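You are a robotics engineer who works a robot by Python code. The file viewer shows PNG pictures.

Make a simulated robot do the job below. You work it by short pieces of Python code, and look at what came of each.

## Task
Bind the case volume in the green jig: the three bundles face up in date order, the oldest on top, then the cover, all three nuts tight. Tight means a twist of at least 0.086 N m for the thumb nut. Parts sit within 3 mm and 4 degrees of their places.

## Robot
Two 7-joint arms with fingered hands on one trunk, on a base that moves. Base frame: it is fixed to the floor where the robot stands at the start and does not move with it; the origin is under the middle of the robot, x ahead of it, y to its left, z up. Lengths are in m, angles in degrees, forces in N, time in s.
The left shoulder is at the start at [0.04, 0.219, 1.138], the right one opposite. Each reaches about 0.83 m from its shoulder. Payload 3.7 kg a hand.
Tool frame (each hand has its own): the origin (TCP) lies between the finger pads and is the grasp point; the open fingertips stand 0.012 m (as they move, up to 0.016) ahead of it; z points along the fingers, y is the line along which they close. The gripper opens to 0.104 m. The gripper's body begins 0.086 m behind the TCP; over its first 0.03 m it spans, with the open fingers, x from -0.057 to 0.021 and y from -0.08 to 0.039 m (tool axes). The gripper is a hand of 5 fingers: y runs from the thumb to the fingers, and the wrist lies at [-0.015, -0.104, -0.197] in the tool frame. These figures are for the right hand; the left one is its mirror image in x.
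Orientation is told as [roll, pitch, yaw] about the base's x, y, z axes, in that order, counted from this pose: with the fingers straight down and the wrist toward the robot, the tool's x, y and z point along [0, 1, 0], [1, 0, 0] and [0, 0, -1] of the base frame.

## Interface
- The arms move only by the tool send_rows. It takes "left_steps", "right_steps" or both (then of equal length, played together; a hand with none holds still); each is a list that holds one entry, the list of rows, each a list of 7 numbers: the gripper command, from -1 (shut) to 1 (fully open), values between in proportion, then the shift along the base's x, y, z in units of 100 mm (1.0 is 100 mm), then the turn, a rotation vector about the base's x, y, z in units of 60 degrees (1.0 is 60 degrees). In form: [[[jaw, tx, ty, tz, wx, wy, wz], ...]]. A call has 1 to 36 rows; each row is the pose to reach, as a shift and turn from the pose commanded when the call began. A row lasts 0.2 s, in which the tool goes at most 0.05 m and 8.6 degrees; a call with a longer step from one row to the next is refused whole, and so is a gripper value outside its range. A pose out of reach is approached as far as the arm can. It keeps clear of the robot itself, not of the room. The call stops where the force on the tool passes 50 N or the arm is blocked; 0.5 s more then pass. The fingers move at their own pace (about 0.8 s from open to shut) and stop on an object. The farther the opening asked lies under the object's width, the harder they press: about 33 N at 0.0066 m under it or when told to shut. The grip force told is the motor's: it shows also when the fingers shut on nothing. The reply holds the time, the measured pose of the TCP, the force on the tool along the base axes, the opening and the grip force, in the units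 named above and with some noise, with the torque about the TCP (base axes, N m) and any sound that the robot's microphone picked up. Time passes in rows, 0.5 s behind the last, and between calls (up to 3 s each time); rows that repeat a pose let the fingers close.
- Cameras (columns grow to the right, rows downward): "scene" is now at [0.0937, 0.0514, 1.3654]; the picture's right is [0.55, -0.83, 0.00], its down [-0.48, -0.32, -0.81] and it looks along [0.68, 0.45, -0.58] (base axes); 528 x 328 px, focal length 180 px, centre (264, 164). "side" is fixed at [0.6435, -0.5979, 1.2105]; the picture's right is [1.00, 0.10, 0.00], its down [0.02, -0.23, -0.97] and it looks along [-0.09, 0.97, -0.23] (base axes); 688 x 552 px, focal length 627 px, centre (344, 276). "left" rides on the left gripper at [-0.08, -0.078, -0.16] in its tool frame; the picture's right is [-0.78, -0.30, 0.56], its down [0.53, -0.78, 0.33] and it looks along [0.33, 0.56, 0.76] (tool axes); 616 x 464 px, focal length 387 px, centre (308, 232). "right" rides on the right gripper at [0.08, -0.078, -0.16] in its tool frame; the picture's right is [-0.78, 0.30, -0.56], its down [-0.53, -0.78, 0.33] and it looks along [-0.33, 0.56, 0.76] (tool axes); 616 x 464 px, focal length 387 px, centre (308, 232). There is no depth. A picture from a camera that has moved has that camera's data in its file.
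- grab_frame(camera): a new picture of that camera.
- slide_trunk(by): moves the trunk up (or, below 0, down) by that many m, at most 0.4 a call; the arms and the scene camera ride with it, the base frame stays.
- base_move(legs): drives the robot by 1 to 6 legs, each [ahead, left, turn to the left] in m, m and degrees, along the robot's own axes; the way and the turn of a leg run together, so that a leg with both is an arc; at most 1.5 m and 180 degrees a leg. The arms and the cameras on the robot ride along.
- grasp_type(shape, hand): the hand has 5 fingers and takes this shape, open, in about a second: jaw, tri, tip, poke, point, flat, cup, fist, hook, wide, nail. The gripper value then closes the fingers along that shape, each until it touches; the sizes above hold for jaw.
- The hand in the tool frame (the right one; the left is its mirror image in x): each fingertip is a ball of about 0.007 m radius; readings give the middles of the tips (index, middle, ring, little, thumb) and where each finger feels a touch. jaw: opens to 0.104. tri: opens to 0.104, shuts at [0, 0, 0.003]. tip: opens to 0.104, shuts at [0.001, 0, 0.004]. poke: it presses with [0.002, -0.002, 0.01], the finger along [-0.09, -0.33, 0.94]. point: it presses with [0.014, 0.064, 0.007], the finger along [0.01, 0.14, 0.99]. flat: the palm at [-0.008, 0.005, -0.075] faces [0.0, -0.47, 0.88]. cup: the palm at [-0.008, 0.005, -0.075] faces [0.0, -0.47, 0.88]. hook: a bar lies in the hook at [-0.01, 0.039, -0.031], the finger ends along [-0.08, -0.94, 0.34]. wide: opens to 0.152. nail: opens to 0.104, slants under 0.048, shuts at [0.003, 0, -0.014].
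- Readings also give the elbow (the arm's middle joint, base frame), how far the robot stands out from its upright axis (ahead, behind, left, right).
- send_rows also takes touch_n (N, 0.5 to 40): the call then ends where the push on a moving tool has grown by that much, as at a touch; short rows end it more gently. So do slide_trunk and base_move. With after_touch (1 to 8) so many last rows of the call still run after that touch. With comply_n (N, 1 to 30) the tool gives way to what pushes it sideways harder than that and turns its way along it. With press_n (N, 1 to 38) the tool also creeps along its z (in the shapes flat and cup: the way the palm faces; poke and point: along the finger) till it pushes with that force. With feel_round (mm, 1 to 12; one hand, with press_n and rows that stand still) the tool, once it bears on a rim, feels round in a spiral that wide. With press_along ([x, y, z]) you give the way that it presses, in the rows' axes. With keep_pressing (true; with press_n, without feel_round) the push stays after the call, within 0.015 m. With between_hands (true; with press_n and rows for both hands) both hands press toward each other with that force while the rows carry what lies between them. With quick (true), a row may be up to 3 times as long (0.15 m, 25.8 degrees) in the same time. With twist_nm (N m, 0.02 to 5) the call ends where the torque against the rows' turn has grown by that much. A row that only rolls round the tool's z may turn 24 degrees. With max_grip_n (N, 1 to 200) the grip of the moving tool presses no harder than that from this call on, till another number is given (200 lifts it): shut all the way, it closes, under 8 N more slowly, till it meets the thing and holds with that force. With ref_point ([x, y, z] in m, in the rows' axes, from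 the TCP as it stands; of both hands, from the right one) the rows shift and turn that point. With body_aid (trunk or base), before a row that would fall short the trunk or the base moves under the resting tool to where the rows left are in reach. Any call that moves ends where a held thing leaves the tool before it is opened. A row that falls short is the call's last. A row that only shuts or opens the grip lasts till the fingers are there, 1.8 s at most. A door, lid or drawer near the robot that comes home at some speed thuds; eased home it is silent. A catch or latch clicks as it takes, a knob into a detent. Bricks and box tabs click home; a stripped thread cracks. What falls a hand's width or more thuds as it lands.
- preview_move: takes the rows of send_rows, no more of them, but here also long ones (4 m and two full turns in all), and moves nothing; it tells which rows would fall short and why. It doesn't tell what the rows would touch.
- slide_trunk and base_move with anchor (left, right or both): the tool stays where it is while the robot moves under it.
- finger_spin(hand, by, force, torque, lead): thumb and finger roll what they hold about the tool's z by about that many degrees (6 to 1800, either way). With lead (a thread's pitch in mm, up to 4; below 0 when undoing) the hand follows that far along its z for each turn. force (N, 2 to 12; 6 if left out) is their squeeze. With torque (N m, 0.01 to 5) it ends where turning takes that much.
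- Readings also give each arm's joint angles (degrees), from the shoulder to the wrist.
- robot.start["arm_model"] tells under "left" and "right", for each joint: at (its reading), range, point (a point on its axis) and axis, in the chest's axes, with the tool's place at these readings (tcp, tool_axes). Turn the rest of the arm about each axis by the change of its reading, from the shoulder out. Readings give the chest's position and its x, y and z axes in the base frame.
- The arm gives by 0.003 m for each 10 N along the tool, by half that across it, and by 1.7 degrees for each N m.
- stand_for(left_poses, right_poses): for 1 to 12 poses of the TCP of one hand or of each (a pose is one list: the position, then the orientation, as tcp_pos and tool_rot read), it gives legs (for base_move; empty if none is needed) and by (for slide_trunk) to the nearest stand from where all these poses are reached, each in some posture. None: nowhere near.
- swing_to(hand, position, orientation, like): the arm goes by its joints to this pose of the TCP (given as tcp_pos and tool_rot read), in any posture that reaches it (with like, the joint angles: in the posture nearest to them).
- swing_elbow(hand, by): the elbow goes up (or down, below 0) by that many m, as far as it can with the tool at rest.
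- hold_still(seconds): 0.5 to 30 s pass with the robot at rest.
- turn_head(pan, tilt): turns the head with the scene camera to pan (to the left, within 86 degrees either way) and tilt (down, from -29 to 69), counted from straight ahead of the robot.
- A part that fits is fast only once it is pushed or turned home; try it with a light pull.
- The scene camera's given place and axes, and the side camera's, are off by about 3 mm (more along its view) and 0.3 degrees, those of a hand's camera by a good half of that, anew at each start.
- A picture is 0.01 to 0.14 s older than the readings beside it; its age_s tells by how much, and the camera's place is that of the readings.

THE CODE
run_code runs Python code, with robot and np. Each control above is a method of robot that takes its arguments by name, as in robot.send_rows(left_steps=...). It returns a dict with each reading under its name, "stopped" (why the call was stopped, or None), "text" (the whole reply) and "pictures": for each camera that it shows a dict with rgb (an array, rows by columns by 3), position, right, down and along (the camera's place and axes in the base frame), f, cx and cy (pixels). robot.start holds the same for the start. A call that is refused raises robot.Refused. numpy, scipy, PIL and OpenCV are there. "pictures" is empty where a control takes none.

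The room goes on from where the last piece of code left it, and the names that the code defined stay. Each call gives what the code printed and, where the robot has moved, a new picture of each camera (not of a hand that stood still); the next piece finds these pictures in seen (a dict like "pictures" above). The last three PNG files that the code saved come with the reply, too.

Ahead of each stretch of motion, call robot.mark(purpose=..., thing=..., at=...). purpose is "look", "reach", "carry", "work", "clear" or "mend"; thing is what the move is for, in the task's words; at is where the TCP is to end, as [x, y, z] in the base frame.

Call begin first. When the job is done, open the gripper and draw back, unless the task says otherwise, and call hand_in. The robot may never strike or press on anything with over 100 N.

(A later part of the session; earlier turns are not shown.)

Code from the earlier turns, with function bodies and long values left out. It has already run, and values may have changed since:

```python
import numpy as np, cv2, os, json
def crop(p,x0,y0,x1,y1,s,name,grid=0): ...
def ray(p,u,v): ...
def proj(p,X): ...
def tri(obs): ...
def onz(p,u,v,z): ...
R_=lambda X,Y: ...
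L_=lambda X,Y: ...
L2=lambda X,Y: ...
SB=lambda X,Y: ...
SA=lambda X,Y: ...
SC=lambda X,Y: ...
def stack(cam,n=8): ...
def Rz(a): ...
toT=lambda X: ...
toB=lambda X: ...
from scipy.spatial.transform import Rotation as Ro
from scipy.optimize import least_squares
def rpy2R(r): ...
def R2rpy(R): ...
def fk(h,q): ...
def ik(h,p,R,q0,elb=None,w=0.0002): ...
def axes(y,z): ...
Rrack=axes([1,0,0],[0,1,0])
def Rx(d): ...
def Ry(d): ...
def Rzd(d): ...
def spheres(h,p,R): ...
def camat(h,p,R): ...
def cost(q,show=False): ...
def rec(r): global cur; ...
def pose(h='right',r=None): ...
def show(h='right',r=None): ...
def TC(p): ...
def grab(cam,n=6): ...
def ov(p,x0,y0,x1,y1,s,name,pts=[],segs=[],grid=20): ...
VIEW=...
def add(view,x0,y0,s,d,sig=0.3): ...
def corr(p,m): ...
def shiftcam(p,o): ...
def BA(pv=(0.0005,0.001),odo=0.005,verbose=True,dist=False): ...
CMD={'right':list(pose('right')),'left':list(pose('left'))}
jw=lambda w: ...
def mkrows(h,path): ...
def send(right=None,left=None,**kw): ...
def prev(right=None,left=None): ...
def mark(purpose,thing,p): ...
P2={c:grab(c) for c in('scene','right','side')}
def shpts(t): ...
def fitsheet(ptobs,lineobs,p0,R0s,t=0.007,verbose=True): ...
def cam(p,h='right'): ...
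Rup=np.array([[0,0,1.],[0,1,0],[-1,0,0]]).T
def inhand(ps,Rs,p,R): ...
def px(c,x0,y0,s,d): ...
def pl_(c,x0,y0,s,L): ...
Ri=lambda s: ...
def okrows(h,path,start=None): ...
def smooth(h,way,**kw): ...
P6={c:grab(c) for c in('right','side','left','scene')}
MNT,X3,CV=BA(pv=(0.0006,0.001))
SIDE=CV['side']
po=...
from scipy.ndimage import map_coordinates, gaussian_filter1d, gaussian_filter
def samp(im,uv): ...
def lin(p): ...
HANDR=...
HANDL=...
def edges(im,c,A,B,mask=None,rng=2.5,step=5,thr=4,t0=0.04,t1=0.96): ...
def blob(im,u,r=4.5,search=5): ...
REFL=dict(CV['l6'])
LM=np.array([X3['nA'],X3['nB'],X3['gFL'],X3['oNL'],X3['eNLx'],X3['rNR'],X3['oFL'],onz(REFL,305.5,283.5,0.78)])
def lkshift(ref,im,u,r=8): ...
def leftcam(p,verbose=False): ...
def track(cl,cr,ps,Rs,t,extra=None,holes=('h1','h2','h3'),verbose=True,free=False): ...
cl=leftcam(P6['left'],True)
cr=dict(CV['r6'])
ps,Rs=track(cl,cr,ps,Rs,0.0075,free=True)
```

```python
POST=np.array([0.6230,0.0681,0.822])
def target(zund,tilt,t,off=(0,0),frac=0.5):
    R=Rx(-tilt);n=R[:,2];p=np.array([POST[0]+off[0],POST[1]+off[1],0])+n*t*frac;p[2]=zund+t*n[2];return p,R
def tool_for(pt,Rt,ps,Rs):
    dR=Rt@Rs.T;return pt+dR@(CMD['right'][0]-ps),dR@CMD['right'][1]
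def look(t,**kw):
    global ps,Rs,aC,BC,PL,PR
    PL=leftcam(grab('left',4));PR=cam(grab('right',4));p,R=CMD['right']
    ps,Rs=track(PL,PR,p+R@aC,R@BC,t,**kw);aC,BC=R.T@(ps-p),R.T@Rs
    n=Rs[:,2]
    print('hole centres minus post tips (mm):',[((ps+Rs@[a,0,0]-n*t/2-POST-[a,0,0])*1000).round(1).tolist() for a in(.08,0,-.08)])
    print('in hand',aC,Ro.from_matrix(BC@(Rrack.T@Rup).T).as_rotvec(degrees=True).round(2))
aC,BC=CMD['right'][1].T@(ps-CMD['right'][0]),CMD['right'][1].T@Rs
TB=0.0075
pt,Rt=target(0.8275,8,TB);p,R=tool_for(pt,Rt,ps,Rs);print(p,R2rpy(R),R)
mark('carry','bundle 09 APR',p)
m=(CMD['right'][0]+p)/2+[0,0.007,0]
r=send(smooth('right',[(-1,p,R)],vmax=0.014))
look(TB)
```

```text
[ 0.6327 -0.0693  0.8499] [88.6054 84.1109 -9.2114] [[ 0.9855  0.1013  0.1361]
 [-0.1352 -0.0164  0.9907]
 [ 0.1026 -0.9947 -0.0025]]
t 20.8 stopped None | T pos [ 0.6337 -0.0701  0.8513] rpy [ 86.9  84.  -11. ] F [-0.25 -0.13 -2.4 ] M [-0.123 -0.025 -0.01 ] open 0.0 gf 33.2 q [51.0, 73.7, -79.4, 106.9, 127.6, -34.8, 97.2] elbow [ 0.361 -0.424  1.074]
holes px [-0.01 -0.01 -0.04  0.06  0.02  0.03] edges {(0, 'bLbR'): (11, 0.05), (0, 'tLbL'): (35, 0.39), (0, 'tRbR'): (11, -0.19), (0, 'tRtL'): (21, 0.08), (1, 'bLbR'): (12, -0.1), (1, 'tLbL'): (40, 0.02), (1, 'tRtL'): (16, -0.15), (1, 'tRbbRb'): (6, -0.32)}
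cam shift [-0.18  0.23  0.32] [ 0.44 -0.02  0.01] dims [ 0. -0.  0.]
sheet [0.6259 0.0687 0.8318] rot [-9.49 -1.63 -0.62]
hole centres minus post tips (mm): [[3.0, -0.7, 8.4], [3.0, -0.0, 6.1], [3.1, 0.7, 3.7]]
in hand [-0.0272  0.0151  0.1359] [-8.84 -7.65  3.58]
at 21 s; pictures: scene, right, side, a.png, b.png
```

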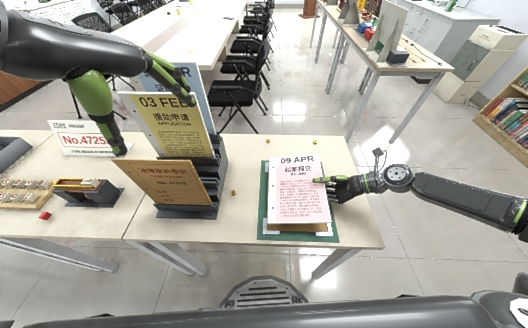

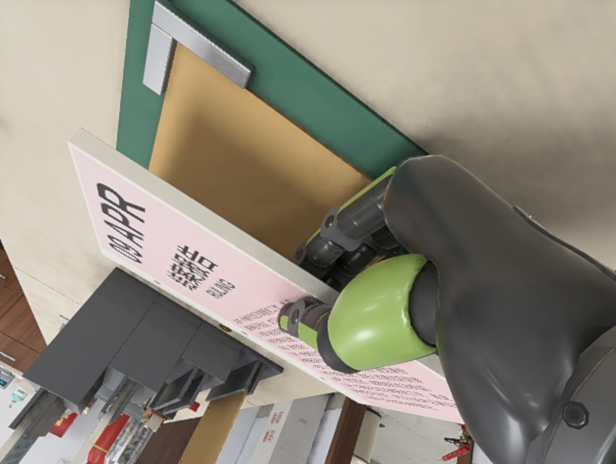

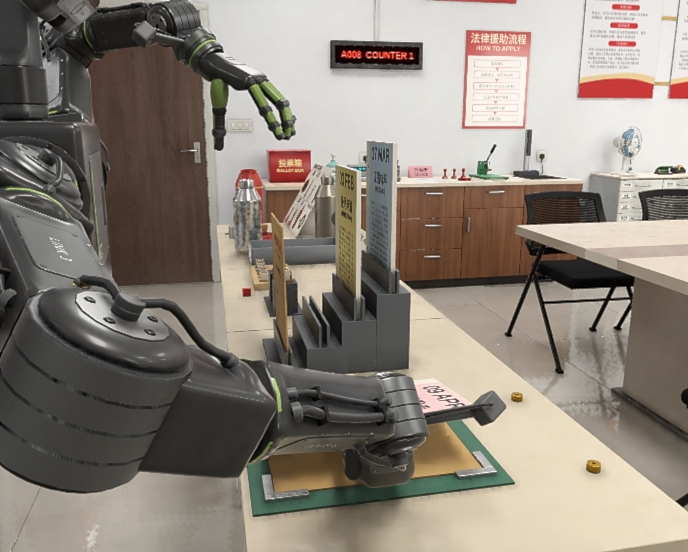

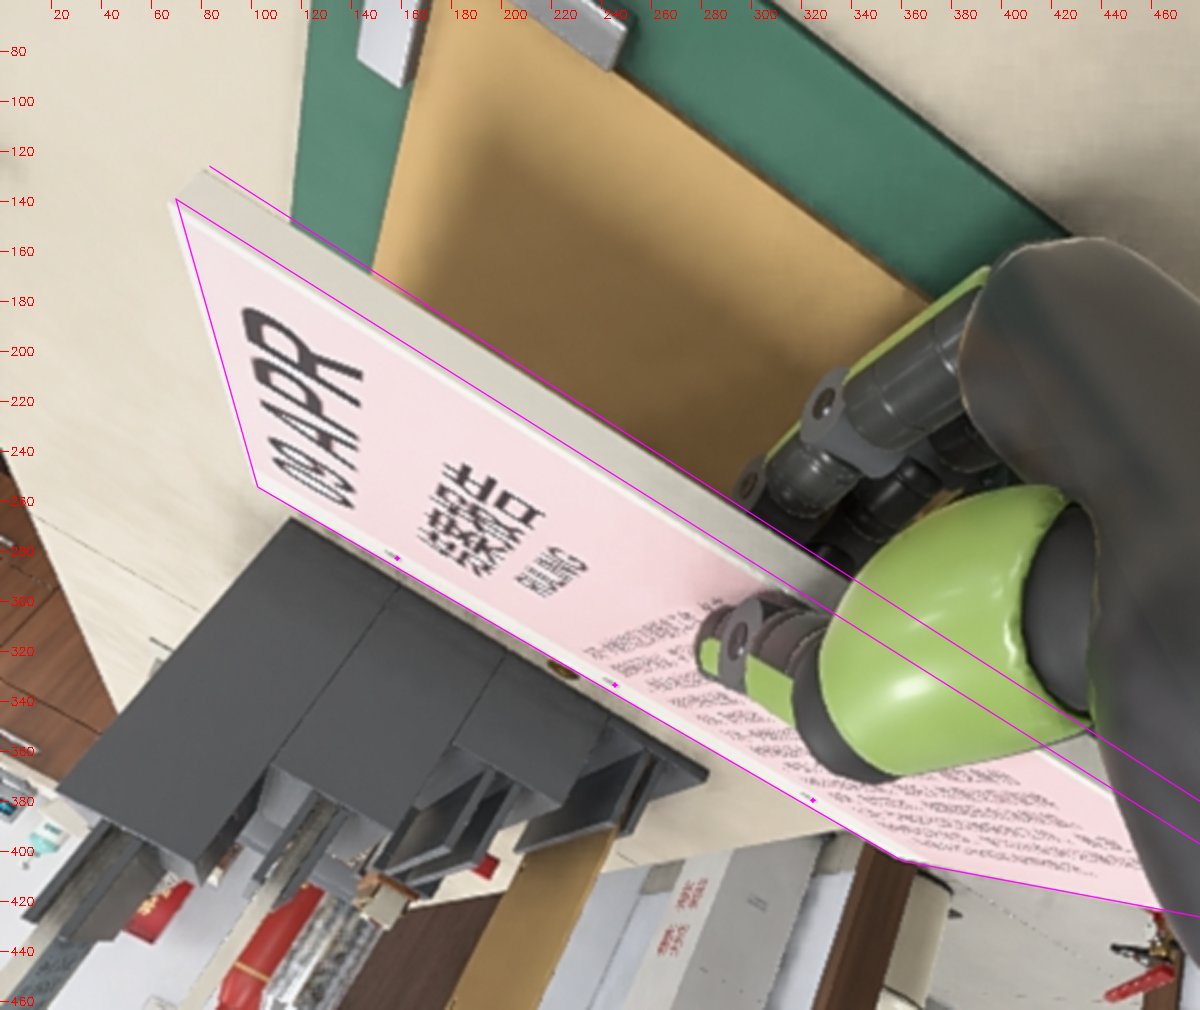

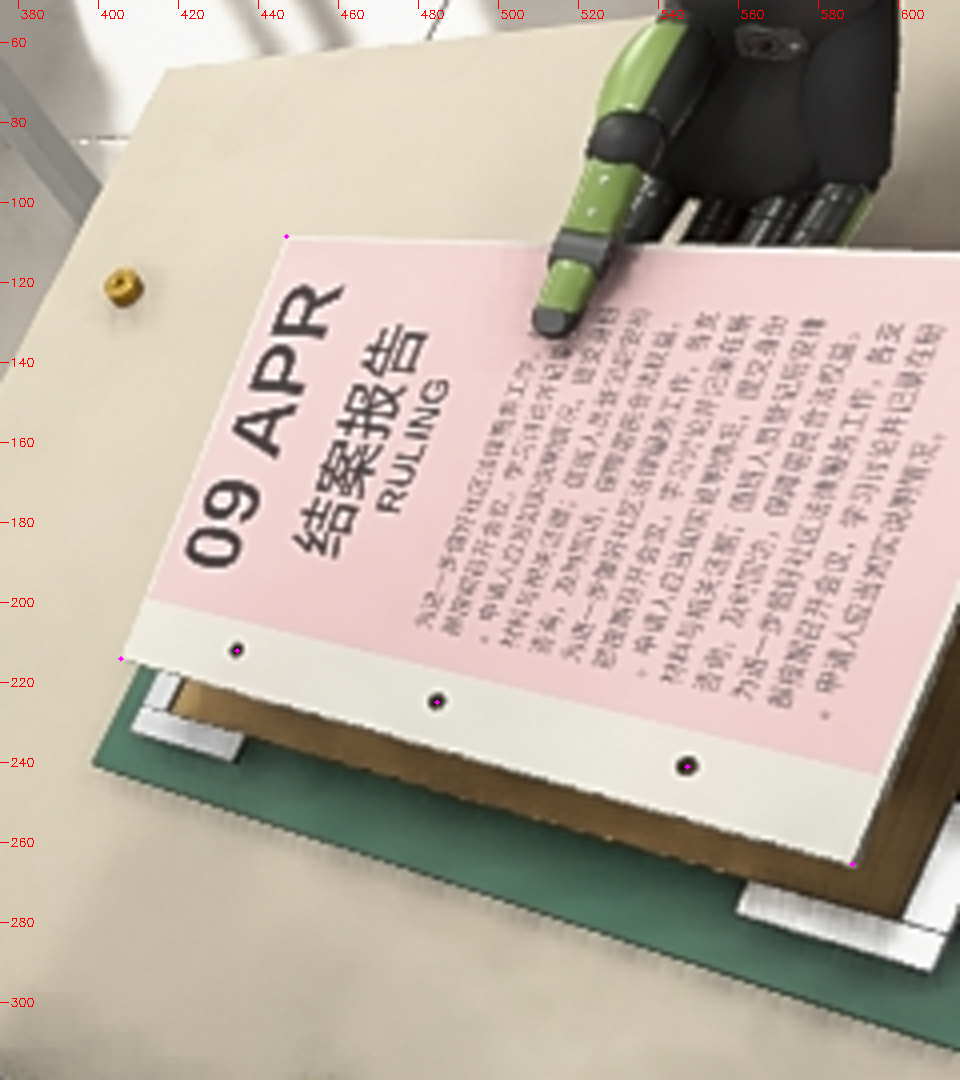

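```python
zg,zp=0.7898,0.783
JE=[(np.array(a),np.array(b)) for a,b in [([.782,-.1327,zp],[.7819,-0.02,zp]),([.782,-.1327,zp],[.63,-.1326,zp]),([.7669,-.1143,zg],[.7668,-.0631,zg]),([.7669,-.1143,zg],[.7157,-.1146,zg])]]
def track(cl,cr,ps,Rs,t,holes=('h1','h2','h3'),verbose=True,free=False,je=None,man=[]):
    iml,imr=lin(cl),lin(cr);x=np.zeros(15);je=JE if je is None else je
    def model(x):
        D=shpts(t+x[12])
        for k in D:
            if k[1]=='R': D[k]=D[k]+[0,x[13],0]
            if k[0]=='t': D[k]=D[k]+[x[14],0,0]
            if k[0]=='b': D[k]=D[k]-[x[14],0,0]
        R=Ro.from_rotvec(x[3:6]).as_matrix()@Rs;p=ps+x[:3];W={k:p+R@v for k,v in D.items()}
        for i,(a,b) in enumerate(je): W['J%da'%i]=a;W['J%db'%i]=b
        return W,corr(cr,x[6:12]),p,R
    H=[];W,c2,_,_=model(x)
    for h in holes:
        u=blob(iml,proj(cl,W[h]))
        if u is not None: H.append((h,u))
    for it,rg in enumerate((0,9,6,3,1.8,1.3)):
        W,c2,_,_=model(x);E=[]
        if rg:
            th=proj(cl,W['tR']*.53+W['bR']*.47);mk=[np.array([th+[-22,-30],th+[75,-30],th+[75,12],th+[-22,30]],np.float32),HANDL]
            for a,b in(('tR','tL'),('tR','bR'),('bL','bR'),('tL','bL')): E+=[(0,a,b,u) for u in edges(iml,cl,W[a],W[b],mk,min(rg,2.5))]
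            for a,b in(('tR','tL'),('tL','bL'),('tRb','bRb'),('bL','bR')): E+=[(1,a,b,u) for u in edges(imr,c2,W[a],W[b],[HANDR],rg,step=7)]
            sp=np.array([proj(c2,W[k]) for k in('tRb','bRb','bL','tL','tR')],np.float32)
            for i in range(len(je)): E+=[(1,'J%da'%i,'J%db'%i,u) for u in edges(imr,c2,*je[i],[HANDR,sp],min(rg,3),step=9)]
        def f(x):
            W,c2,_,_=model(x);C=(cl,c2);r=[]
            for h,u in H: r+=list((proj(cl,W[h])-u)/0.1)
            K=list(W);A3=np.array([W[k] for k in K]);PP=[dict(zip(K,proj(c,A3))) for c in C];e=[]
            for i,a,b,u in E:
                A,B=PP[i][a],PP[i][b];d=(B-A)/np.linalg.norm(B-A);e.append((d[0]*(u[1]-A[1])-d[1]*(u[0]-A[0]))/(0.7 if i else 1.0))
            e=np.array(e);sc=max(0.7,rg/2);e=e/(1+(e/sc)**2)**0.35
            m=np.concatenate([(PP[i][k]-[u,v])/0.5 for i,k,u,v in man]) if man else []
            return np.r_[r,e,m,x[:3]/(0.02 if rg or man else 0.003),x[3:6]/(0.2 if rg or man else 0.02),x[6:9]/0.0006,x[9:12]/0.001,x[12:]/(0.002 if free else 1e-5)]
        s=least_squares(f,x,x_scale=1e-3);x=s.x
    W,c2,p,R=model(x)
    if verbose:
        n=2*len(H);rr=s.fun[n:n+len(E)]
        print('holes px',(s.fun[:n]*0.1).round(2),'edges',{'lr'[i]+a+b:(int(sum(1 for e in E if e[:3]==(i,a,b))),round(float(np.median([r for r,e in zip(rr,E) if e[:3]==(i,a,b)])),2)) for i,a,b in sorted({e[:3] for e in E})})
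        print('cam shift',(x[6:9]*1000).round(2),np.degrees(x[9:12]).round(2),'dims',(x[12:]*1000).round(2))
        print('sheet',p,'rot',Ro.from_matrix(R).as_rotvec(degrees=True).round(2))
        sg=[(W[a],W[b]) for a,b in(('tR','tL'),('tL','bL'),('bL','bR'),('bR','tR'))]
        c2=dict(c2);c2['rgb']=cr['rgb']
        ov(c2,0,0,480,464,2,'a.png',[W[h] for h in holes],sg+[(W['tRb'],W['bRb'])]+je);ov(cl,396,170,616,300,5,'b.png',[W[k] for k in('tR','tL','bL','bR')]+[POST+[a,0,0] for a in(-.08,0,.08)])
    return p,R
def refit(t,**kw):
    global ps,Rs,aC,BC
    p,R=CMD['right']
    ps,Rs=track(PL,PR,p+R@aC,R@BC,t,**kw);aC,BC=R.T@(ps-p),R.T@Rs;n=Rs[:,2]
    print('hole centres minus post tips (mm):',[((ps+Rs@[a,0,0]-n*t/2-POST-[a,0,0])*1000).round(1).tolist() for a in(.08,0,-.08)])
    print('in hand',aC,Ro.from_matrix(BC@(Rrack.T@Rup).T).as_rotvec(degrees=True).round(2))
def look(t,**kw):
    global PL,PR
    PL=leftcam(grab('left',4));PR=cam(grab('right',4));refit(t,**kw)
refit(TB)
print(cur['right_fingertips'],cur['right_touch'])
```

```text
holes px [-0.13 -0.04 -0.1   0.06  0.14  0.09] edges {'lbLbR': (11, -0.3), 'ltLbL': (36, 0.29), 'ltRbR': (11, 0.21), 'ltRtL': (21, -0.01), 'rJ1aJ1b': (24, -0.11), 'rJ2aJ2b': (8, 0.34), 'rbLbR': (12, -0.26), 'rtLbL': (40, 0.1), 'rtRtL': (16, -0.18), 'rtRbbRb': (32, 0.06)}
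cam shift [0.34 0.65 0.97] [-0.04  0.02  0.08] dims [-0.  0. -0.]
sheet [0.6249 0.0694 0.8338] rot [-9.51 -1.41 -0.69]
hole centres minus post tips (mm): [[2.0, -0.1, 10.2], [2.0, 0.7, 8.1], [2.0, 1.5, 6.1]]
in hand [-0.028   0.0129  0.1365] [-8.88 -7.58  3.8 ]
[[0.0063, 0.0061, 0.004], [-0.0115, 0.0066, 0.0044], [-0.027, 0.0061, 0.0001], [-0.0421, 0.0027, -0.0132], [0.0005, -0.0095, 0.0029]] [[0.0079, 0.0042, 0.004], [-0.0107, 0.0031, 0.0034], [-0.0263, 0.0017, 0.0009], [-0.042, -0.0022, -0.0123], [-0.0005, -0.0057, 0.0013]]
at 21 s; pictures: a.png, b.png
```

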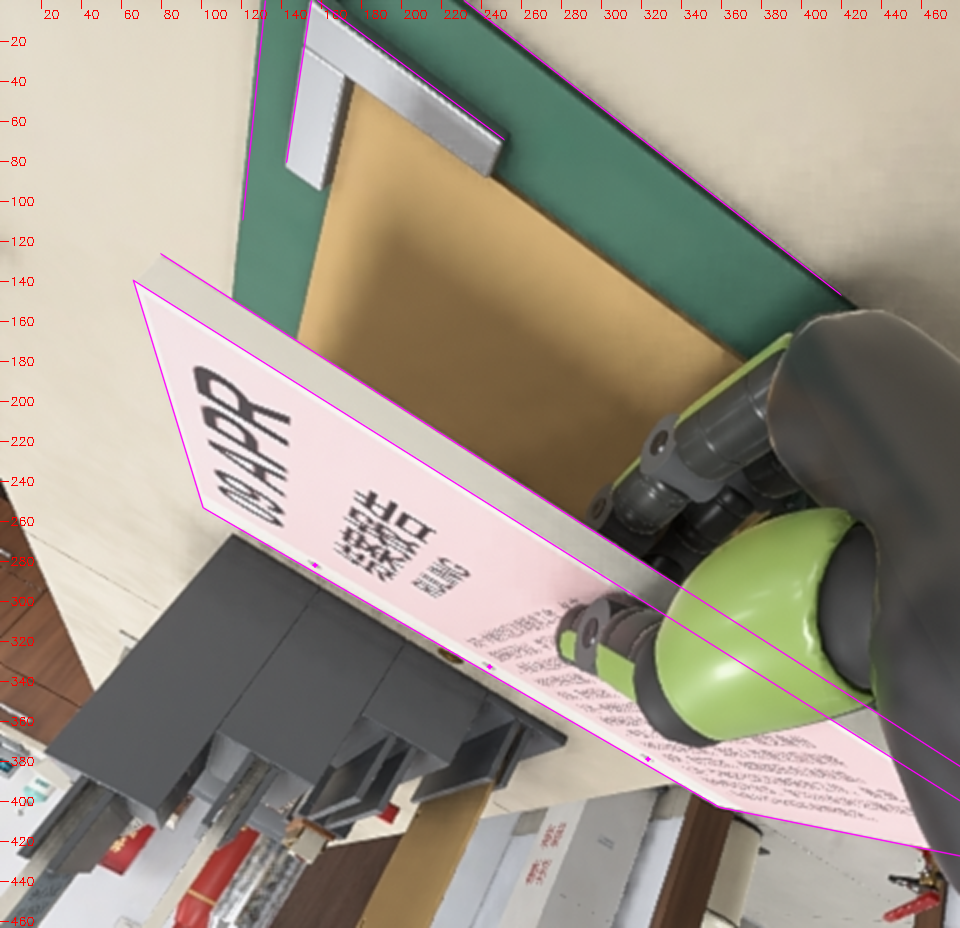

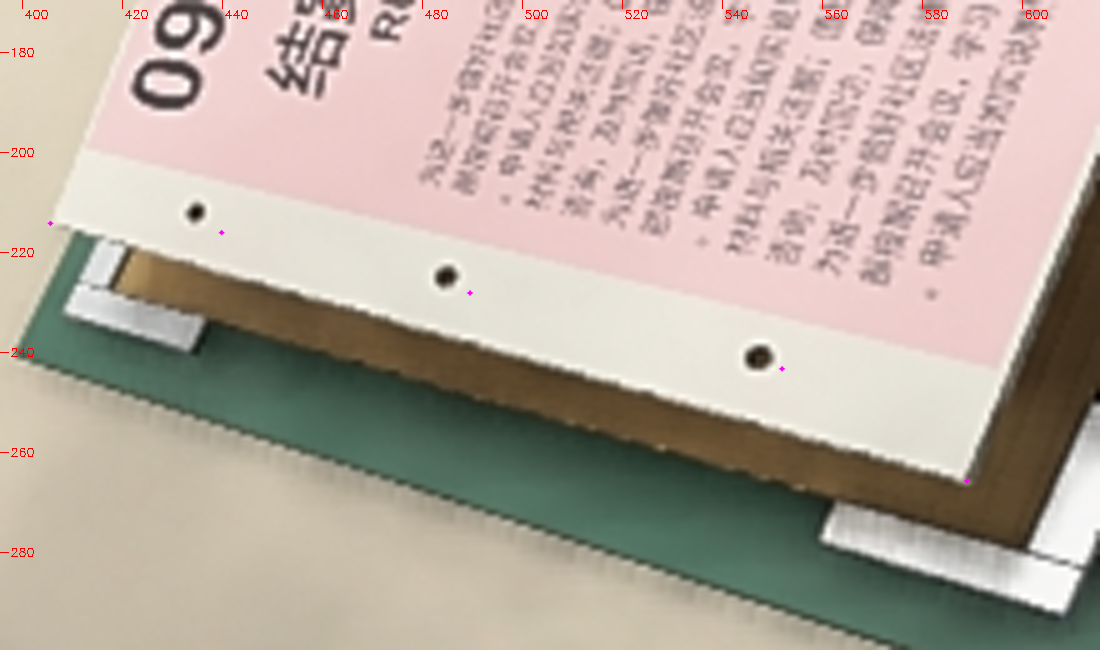

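```python
def edgesP(im,c,A,B,inside,sign,mask,rng=6,step=7):
    a,b=proj(c,A),proj(c,B);L=np.linalg.norm(b-a);d=(b-a)/L;n=np.array([-d[1],d[0]]);out=[]
    if (proj(c,inside)-a)@n>0: n=-n
    s=np.arange(-rng-3,rng+3.01,.25)
    for t in np.arange(0.08*L,0.92*L,step):
        u=a+d*t
        if not(8<u[0]<im.shape[1]-8 and 8<u[1]<im.shape[0]-8): continue
        if any(cv2.pointPolygonTest(m,(float(u[0]),float(u[1])),True)>-8 for m in mask): continue
        pr=samp(im,u+s[:,None,None]*n+np.arange(-2,2.1,1)[None,:,None]*d).mean((1,2))
        g=sign*gaussian_filter1d(pr,2.0,order=1)*4;g[np.abs(s)>rng]=0;i=int(g.argmax())
        if g[i]<4 or g[i-1]==0 or g[i+1]==0: continue
        out.append(u+n*(s[i]+.25*.5*(g[i-1]-g[i+1])/(g[i-1]-2*g[i]+g[i+1])))
    return out
A_=np.array
JP=[(A_([.782,-.1327,zp]),A_([.7819,0.05,zp]),A_([.77,-.1,zp]),1),(A_([.782,-.1327,zp]),A_([.6,-.1326,zp]),A_([.7,-.12,zp]),-1),
    (A_([.7669,-.1143,zg]),A_([.7668,-.0631,zg]),A_([.76,-.1,zg]),-1),(A_([.7669,-.1143,zg]),A_([.7157,-.1146,zg]),A_([.74,-.108,zg]),-1),
    (A_([.7668,-.0631,zg]),A_([.7548,-.0631,zg]),A_([.76,-.08,zg]),-1)]
def rightcam(p,sp,verbose=True):
    c=cam(p);im=lin(p);E=[(i,u) for i,(a,b,ins,sg) in enumerate(JP) for u in edgesP(im,c,a,b,ins,sg,[HANDR,sp],step=7 if i<4 else 3)]
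    def f(x):
        q=corr(c,x);r=[]
        for i,u in E:
            A,B=proj(q,JP[i][0]),proj(q,JP[i][1]);d=(B-A)/np.linalg.norm(B-A);r.append((d[0]*(u[1]-A[1])-d[1]*(u[0]-A[0]))/1.2)
        r=np.array(r);return np.r_[r/(1+(r/1.5)**2)**.3,x[:3]/0.0007,x[3:]/0.0012]
    s=least_squares(f,np.zeros(6),x_scale=1e-3);q=corr(c,s.x)
    if verbose:
        for nm,rr in(('before',f(np.zeros(6))),('after',s.fun)): print(nm,[round(float(np.median([r for r,e in zip(rr,E) if e[0]==i] or [9])),2) for i in range(len(JP))],end=' ')
        print('moved',((q['position']-c['position'])*1000).round(2),np.degrees(s.x[3:]).round(2))
    return q
def sheetpoly(c,p,R,t):
    D=shpts(t);return cv2.convexHull(np.array([proj(c,p+R@v) for v in D.values()],np.float32)).reshape(-1,2)
raw=grab('right',4);PR=rightcam(raw,sheetpoly(cam(raw),ps,Rs,TB))
q=rightcam(P6['right'],sheetpoly(cam(P6['right']),np.array([0.6267,0.0369,0.8912]),Ro.from_rotvec([-9.86,-2.97,-2.85],degrees=True).as_matrix(),TB));print((CV['r6']['position']-cam(P6['right'])['position'])*1000)
refit(TB,je=[])
ov(PR,100,0,300,130,6,'c.png',[],[j[:2] for j in JP])
```

```text
before [1.87, 1.35, 1.53, 0.59, 1.08] after [0.47, 0.26, -0.69, -0.71, 0.07] moved [-1.1  -0.42 -0.52] [-0.01  0.09 -0.01]
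before [0.86, 0.62, 0.25, -0.29, 0.12] after [0.23, 0.2, -0.49, -0.65, -0.21] moved [-0.43 -0.29 -0.07] [-0.01  0.04 -0.01]
[-0.0171  0.2966  0.0375]
holes px [-0.04 -0.01 -0.07  0.05  0.06  0.02] edges {'lbLbR': (11, -0.1), 'ltLbL': (35, 0.34), 'ltRbR': (11, -0.0), 'ltRtL': (21, 0.09), 'rbLbR': (13, 0.11), 'rtLbL': (40, 0.04), 'rtRtL': (16, -0.13), 'rtRbbRb': (32, -0.05)}
cam shift [-0.54 -0.36  0.18] [ 0.03 -0.03  0.02] dims [ 0. -0. -0.]
sheet [0.6254 0.0691 0.8328] rot [-9.5  -1.45 -0.66]
hole centres minus post tips (mm): [[2.5, -0.4, 9.2], [2.5, 0.3, 7.1], [2.5, 1.1, 5.0]]
in hand [-0.0276  0.014   0.1362] [-8.86 -7.61  3.76]
at 21 s; pictures: a.png, b.png, c.png
```

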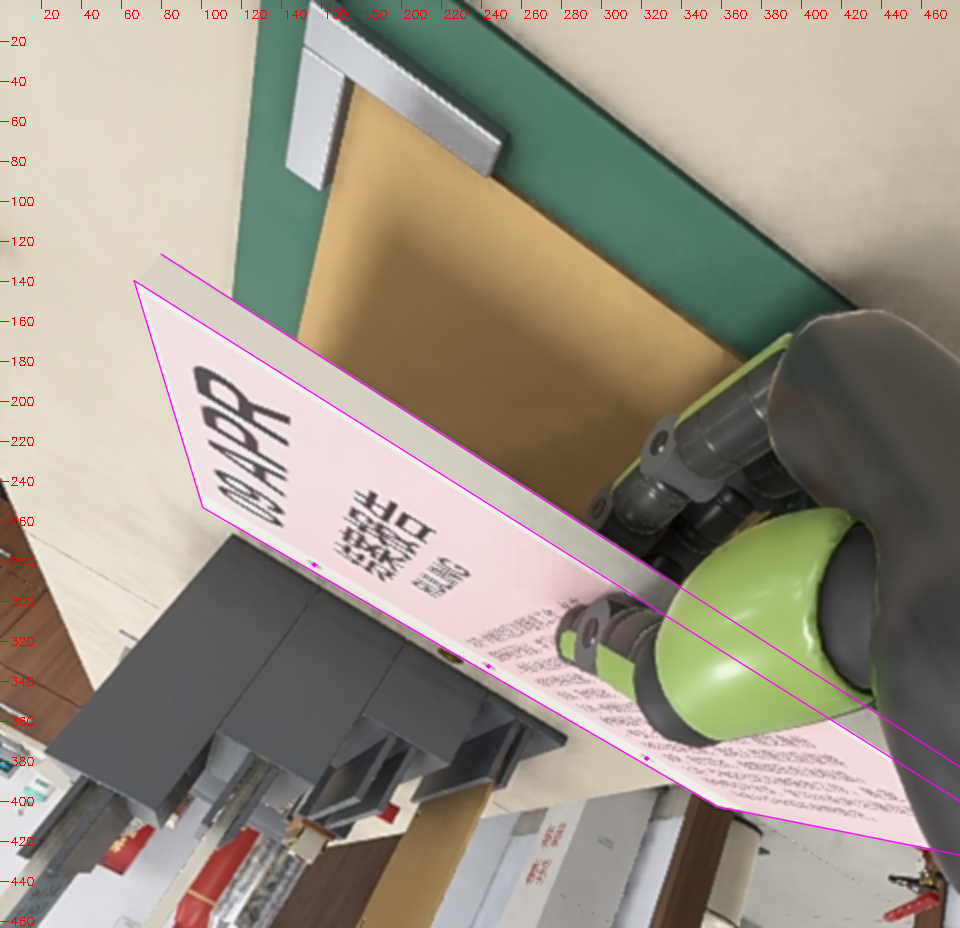

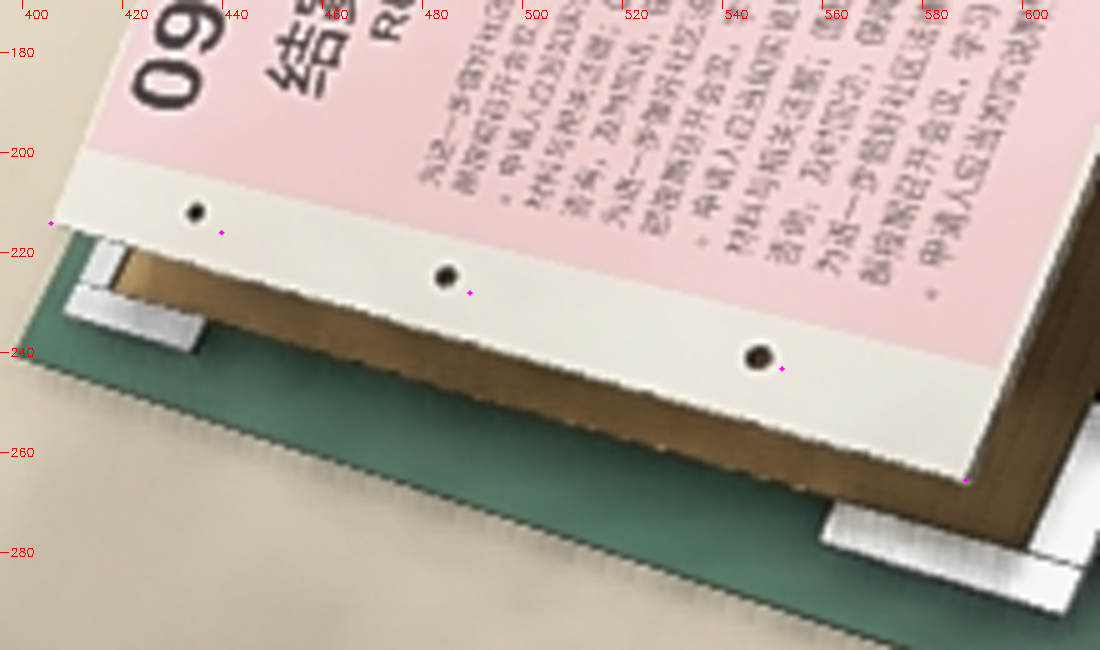

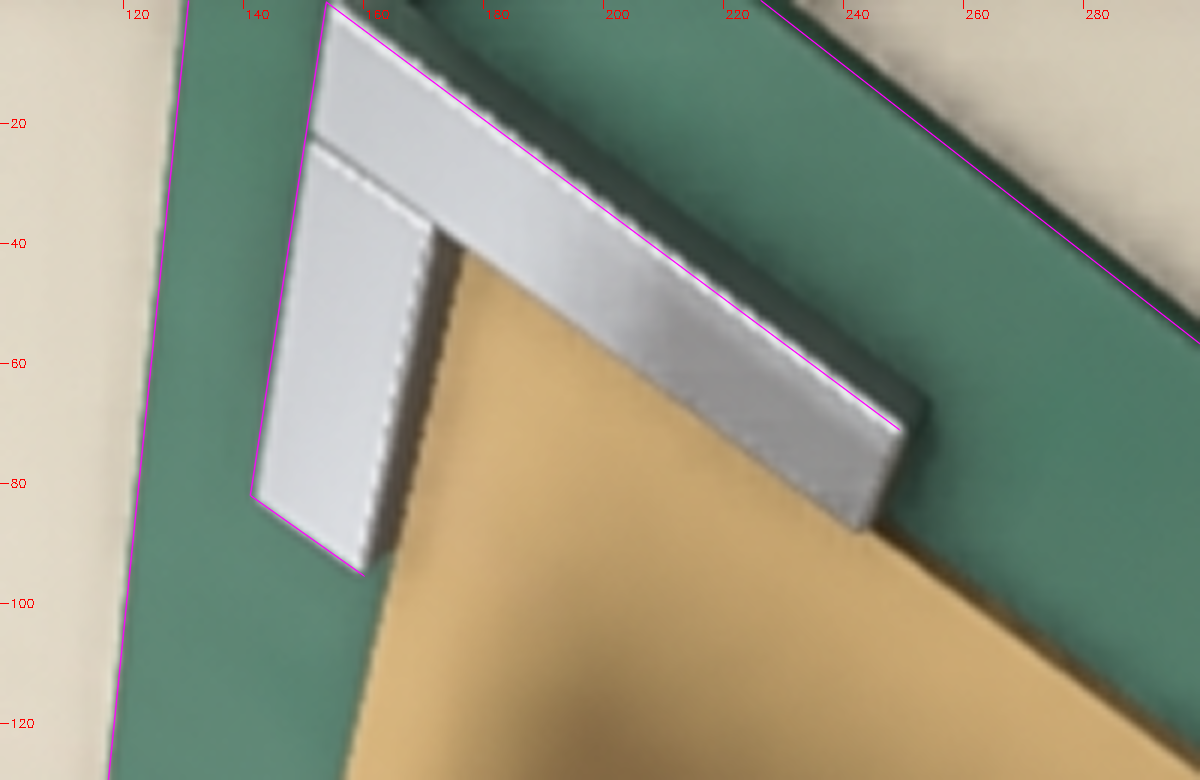

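```python
def look(t,**kw):
    global PL,PR
    PL=leftcam(grab('left',4));raw=grab('right',4);p,R=CMD['right']
    PR=rightcam(raw,sheetpoly(cam(raw),p+R@aC,R@BC,t));refit(t,je=[],**kw)
pa=tool_for(*target(0.8258,8.5,TB,frac=0.7),ps,Rs);pb=tool_for(*target(0.8232,8.5,TB,frac=0.7),ps,Rs)
r=send([(-1,*pa),(-1,*pb)])
look(TB)
```

```text
t 21.4 stopped None | T pos [ 0.6332 -0.0695  0.8448] rpy [99.  85.7  1.5] F [-0.01  0.32 -3.2 ] M [-0.182 -0.048  0.01 ] open 0.0001 gf 32.4 q [49.8, 72.8, -78.7, 105.1, 130.4, -36.5, 94.9] elbow [ 0.368 -0.421  1.067]
before [1.74, -0.19, 1.13, -1.17, -0.02] after [0.6, 0.25, -0.87, -0.84, 0.25] moved [-0.98  0.39 -0.05] [-0.03  0.09 -0.04]
holes px [-0.13 -0.03 -0.18 -0.06  0.24  0.15] edges {'lbLbR': (10, 0.16), 'ltLbL': (35, 0.23), 'ltRbR': (10, -0.31), 'ltRtL': (21, 0.28), 'rbLbR': (12, -0.09), 'rtLbL': (39, 0.09), 'rtRtL': (15, -0.4), 'rtRbbRb': (31, 0.02)}
cam shift [-0.91 -1.33 -0.67] [ 0.05 -0.02  0.06] dims [-0. -0. -0.]
sheet [0.6234 0.0691 0.8291] rot [-8.86 -0.07 -0.38]
hole centres minus post tips (mm): [[0.4, -0.1, 3.5], [0.4, 0.5, 3.4], [0.4, 1.0, 3.3]]
in hand [-0.0273  0.0155  0.1365] [-9.22 -7.24  3.67]
at 21 s; pictures: scene, right, side, a.png, b.png
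```

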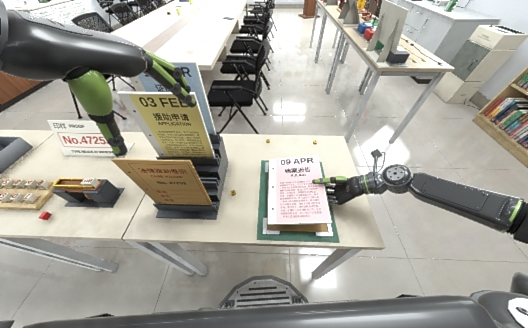

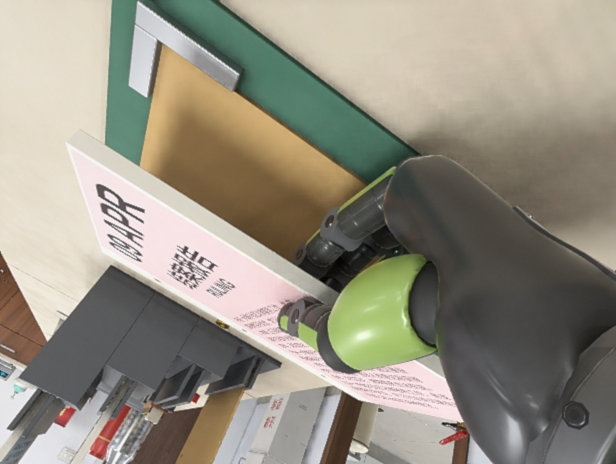

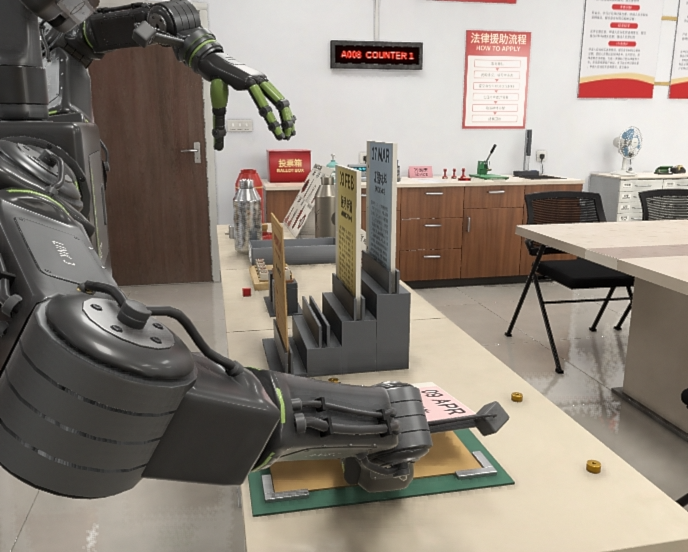

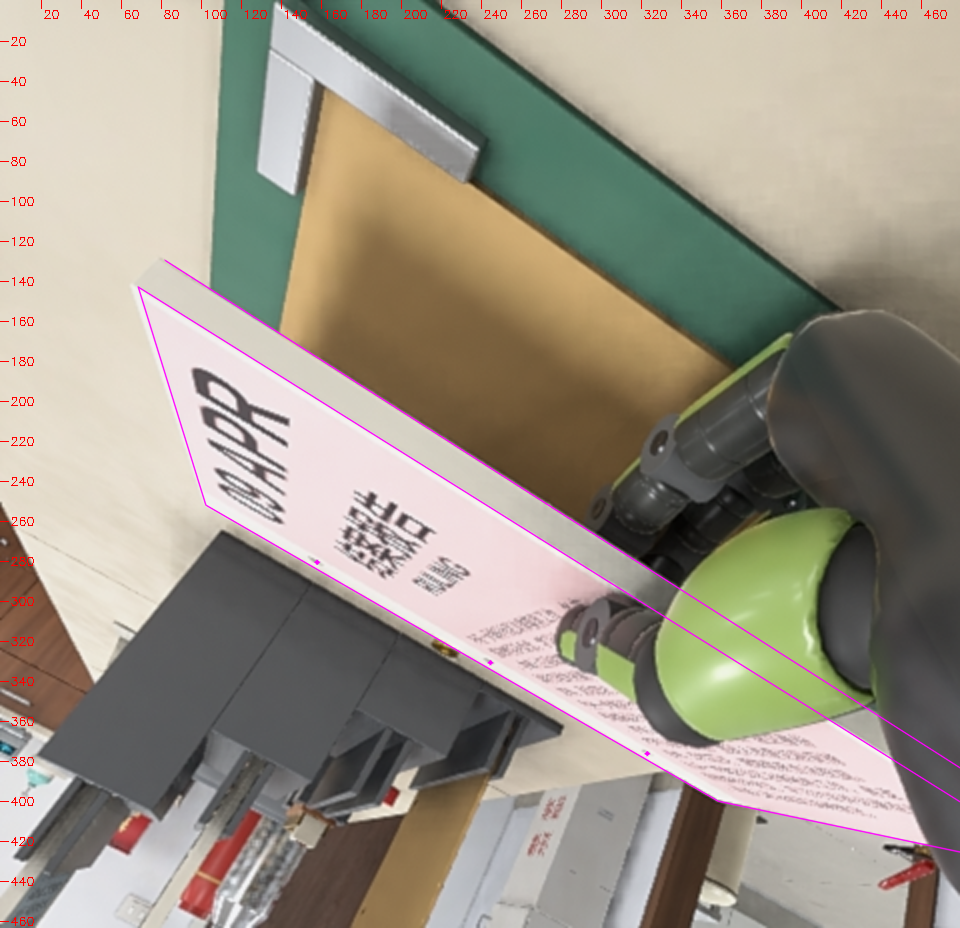

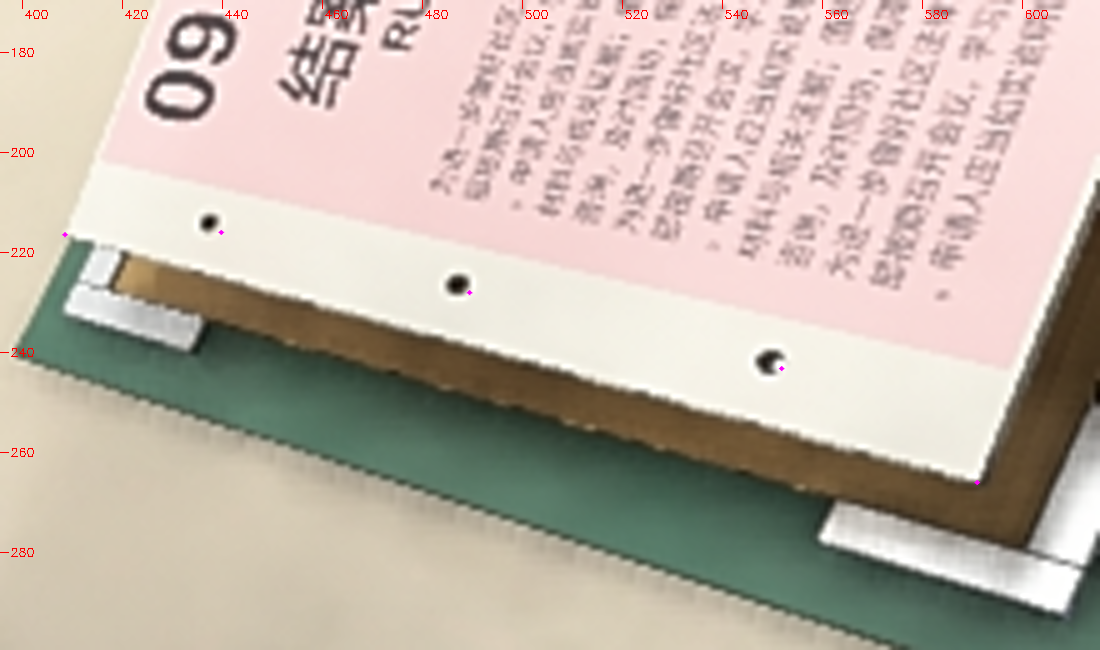

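```python
refit(TB,je=[],holes=('h1','h2'))
seq=[(0.8205,8.8),(0.818,9.0),(0.8155,9.5),(0.813,10.2),(0.811,10.9)]
path=[(-1,*tool_for(*target(z,tl,TB,frac=0.55),ps,Rs)) for z,tl in seq]
print([q[1] for q in path],CMD['right'][0])
mark('carry','bundle 09 APR',path[-1][1])
r=send(path,touch_n=3)
look(TB,holes=())
```

```text
holes px [-0.08  0.02  0.02 -0.01] edges {'lbLbR': (9, -0.31), 'ltLbL': (35, 0.24), 'ltRbR': (10, -0.22), 'ltRtL': (21, 0.23), 'rbLbR': (12, 0.14), 'rtLbL': (40, -0.01), 'rtRtL': (16, -0.14), 'rtRbbRb': (32, -0.14)}
cam shift [-0.44 -0.09  0.52] [ 0.03 -0.03  0.02] dims [ 0. -0.  0.]
sheet [0.6229 0.0693 0.8297] rot [-8.88 -0.16 -0.31]
hole centres minus post tips (mm): [[-0.1, 0.2, 4.2], [-0.1, 0.7, 4.0], [-0.1, 1.1, 3.7]]
in hand [-0.0279  0.0149  0.1366] [-9.24 -7.31  3.58]
[array([ 0.6329, -0.0703,  0.8431]), array([ 0.6329, -0.0702,  0.8411]), array([ 0.6329, -0.0701,  0.8398]), array([ 0.6329, -0.0698,  0.839 ]), array([ 0.6329, -0.0695,  0.8386])] [ 0.632  -0.0697  0.8451]
t 22.8 stopped None | T pos [ 0.633  -0.0697  0.8382] rpy [ 73.3  85.5 -23.7] F [-0.33  0.63 -2.9 ] M [-0.094 -0.033 -0.03 ] open 0.0002 gf 33.1 q [50.9, 72.2, -79.7, 104.5, 127.4, -37.1, 97.3] elbow [ 0.37  -0.416  1.069]
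before [1.65, -0.76, 1.06, -1.58, -1.03] after [0.6, 0.29, -0.77, -0.89, -0.14] moved [-1.18  0.28  0.51] [-0.05  0.07 -0.05]
holes px [] edges {'lbLbR': (9, -0.08), 'ltLbL': (35, 0.11), 'ltRbR': (10, -0.38), 'ltRtL': (21, 0.09), 'rbLbR': (13, 0.1), 'rtLbL': (40, -0.02), 'rtRtL': (16, -0.03), 'rtRbbRb': (32, -0.08)}
cam shift [-0.69  0.16  0.11] [ 0.01 -0.04  0.01] dims [ 0. -0. -0.]
sheet [0.6232 0.0682 0.8202] rot [-10.06   0.69   0.26]
hole centres minus post tips (mm): [[0.1, -0.3, -6.5], [0.1, -0.6, -5.5], [0.2, -0.9, -4.5]]
in hand [-0.0275  0.0131  0.1359] [-8.44 -7.55  4.32]
at 23 s; pictures: scene, right, side, a.png, b.png
```

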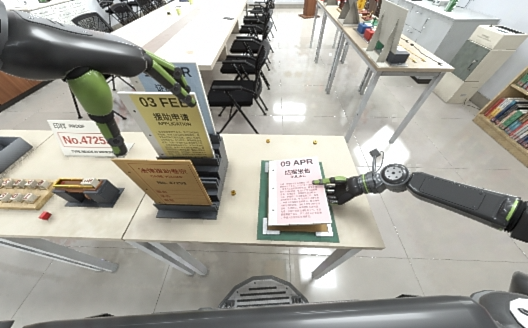

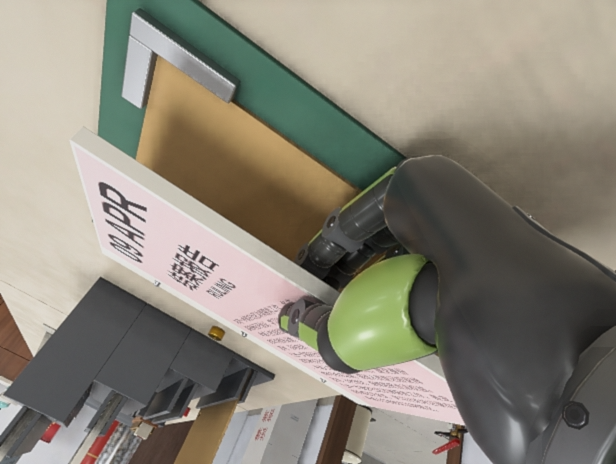

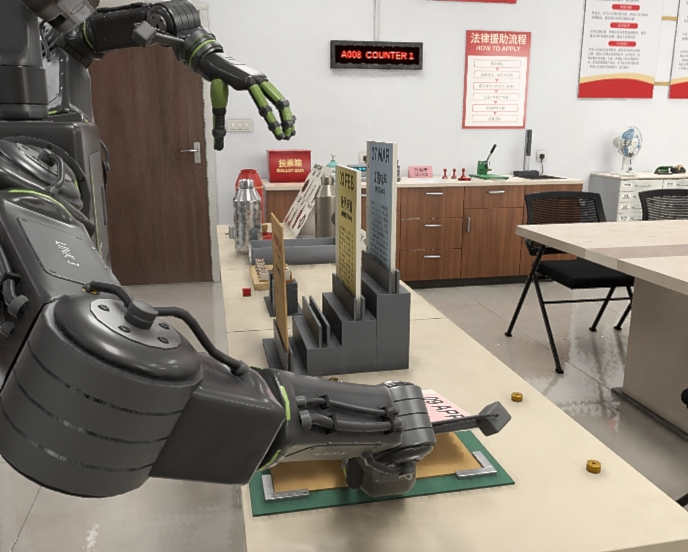

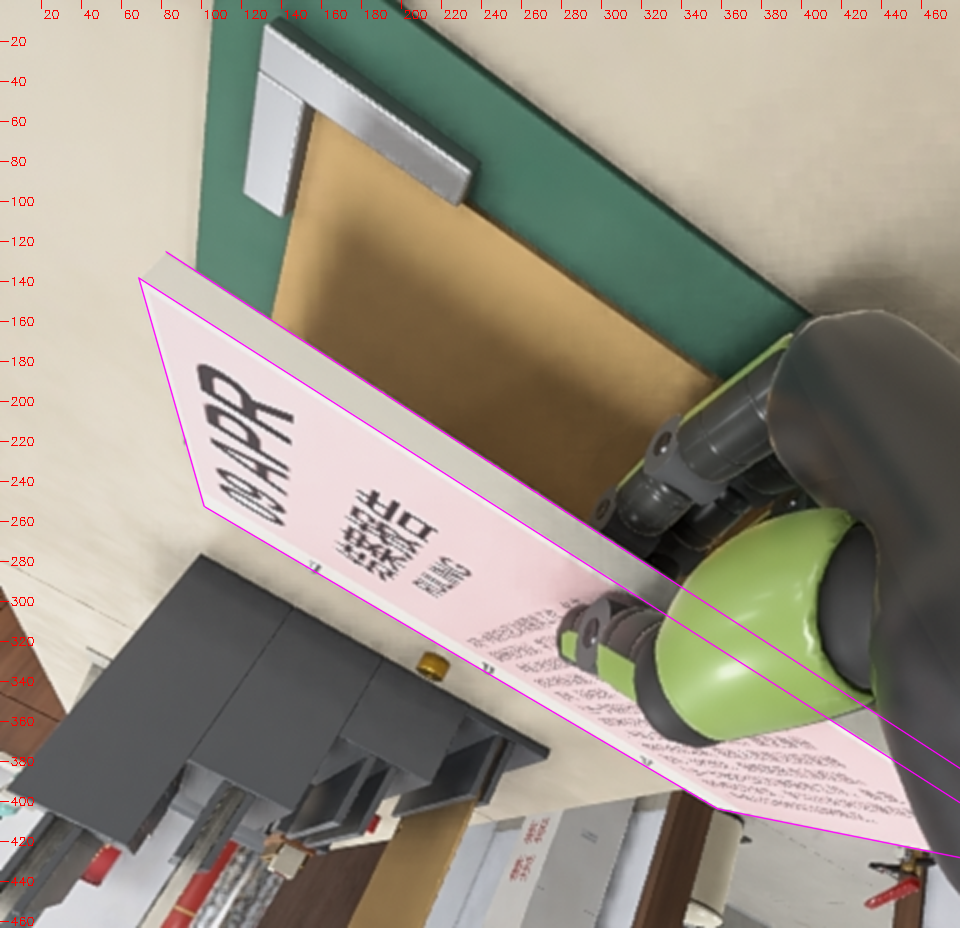

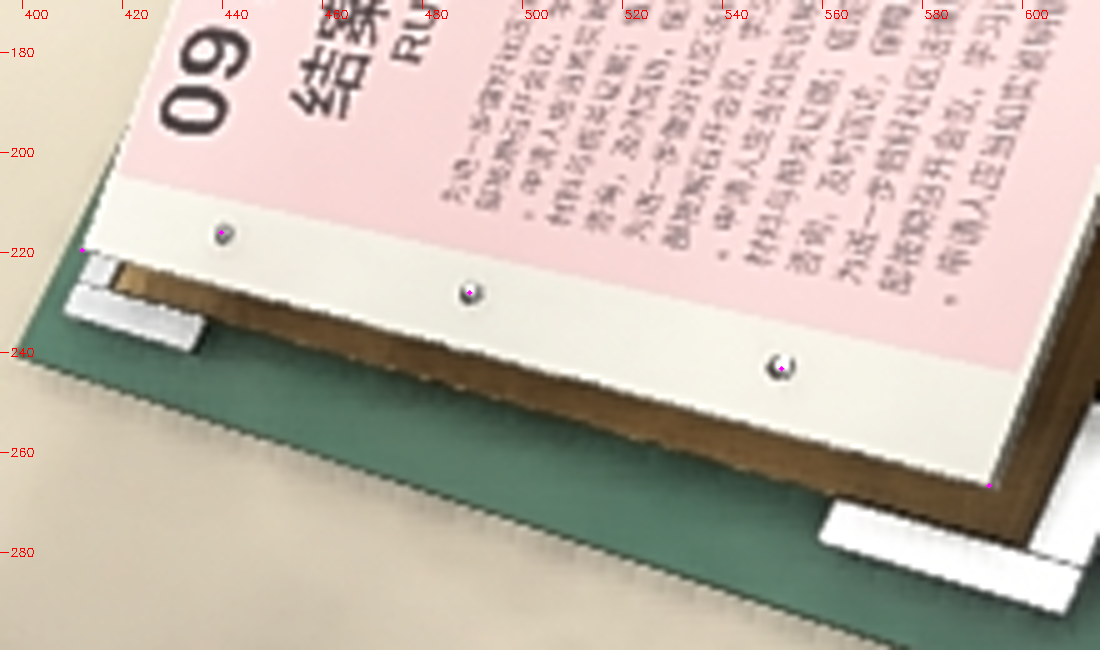

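```python
p,R=CMD['right']
seq=[(0,-0.0,4),(-0.008,-0.002,9),(-0.018,-0.006,15),(-0.028,-0.011,21),(-0.038,-0.015,25),(-0.048,-0.015,27),(-0.056,-0.012,27)]
path=[(jw(0.017),p+[0,dy,dz],Rx(-a)@R) for dy,dz,a in seq]
prev(path)
mark('clear','bundle 09 APR',path[-1][1])
r=send(path,touch_n=6)
print(r['text'][-300:])
PL=leftcam(grab('left',4));PS=dict(SIDE);PS['rgb']=grab('side',4)['rgb']
crop(PL,376,120,616,320,4.5,'a.png',20);crop(PS,230,350,560,530,3.5,'b.png',20)
```

```text
every row is in reach
right fingertips at the last pose, as now bent (base frame): [[0.648, 0.069, 0.819], [0.633, 0.065, 0.818], [0.617, 0.058, 0.818], [0.604, 0.045, 0.825], [0.639, 0.074, 0.834]]
t 25.7 stopped None | T pos [ 0.6317 -0.1266  0.8266] rpy [ 14.5  60.9 -81.6] F [-0.57 -0.14 -0.3 ] M [ 0.044  0.007 -0.01 ] open 0.0162 gf 0.0 q [64.2, 75.4, -85.1, 112.1, 90.7, -52.0, 129.3] elbow [ 0.368 -0.425  1.094]
, -50.0]
trunk travel left (down, up): [-0.375, 0.096]
robot x, y, heading: [0.1596, 0.1385, 22.1]
stands out: [0.435, 0.361, 0.528, 0.589]
chest position: [0.1605, 0.1379, 1.1361]
chest axes: [[0.9258, 0.3781, -0.0003], [-0.3781, 0.9258, 0.0007], [0.0005, -0.0005, 1.0]]
head pan, tilt: [-3.1, 50.0]
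at 26 s; pictures: scene, right, side, a.png, b.png
```

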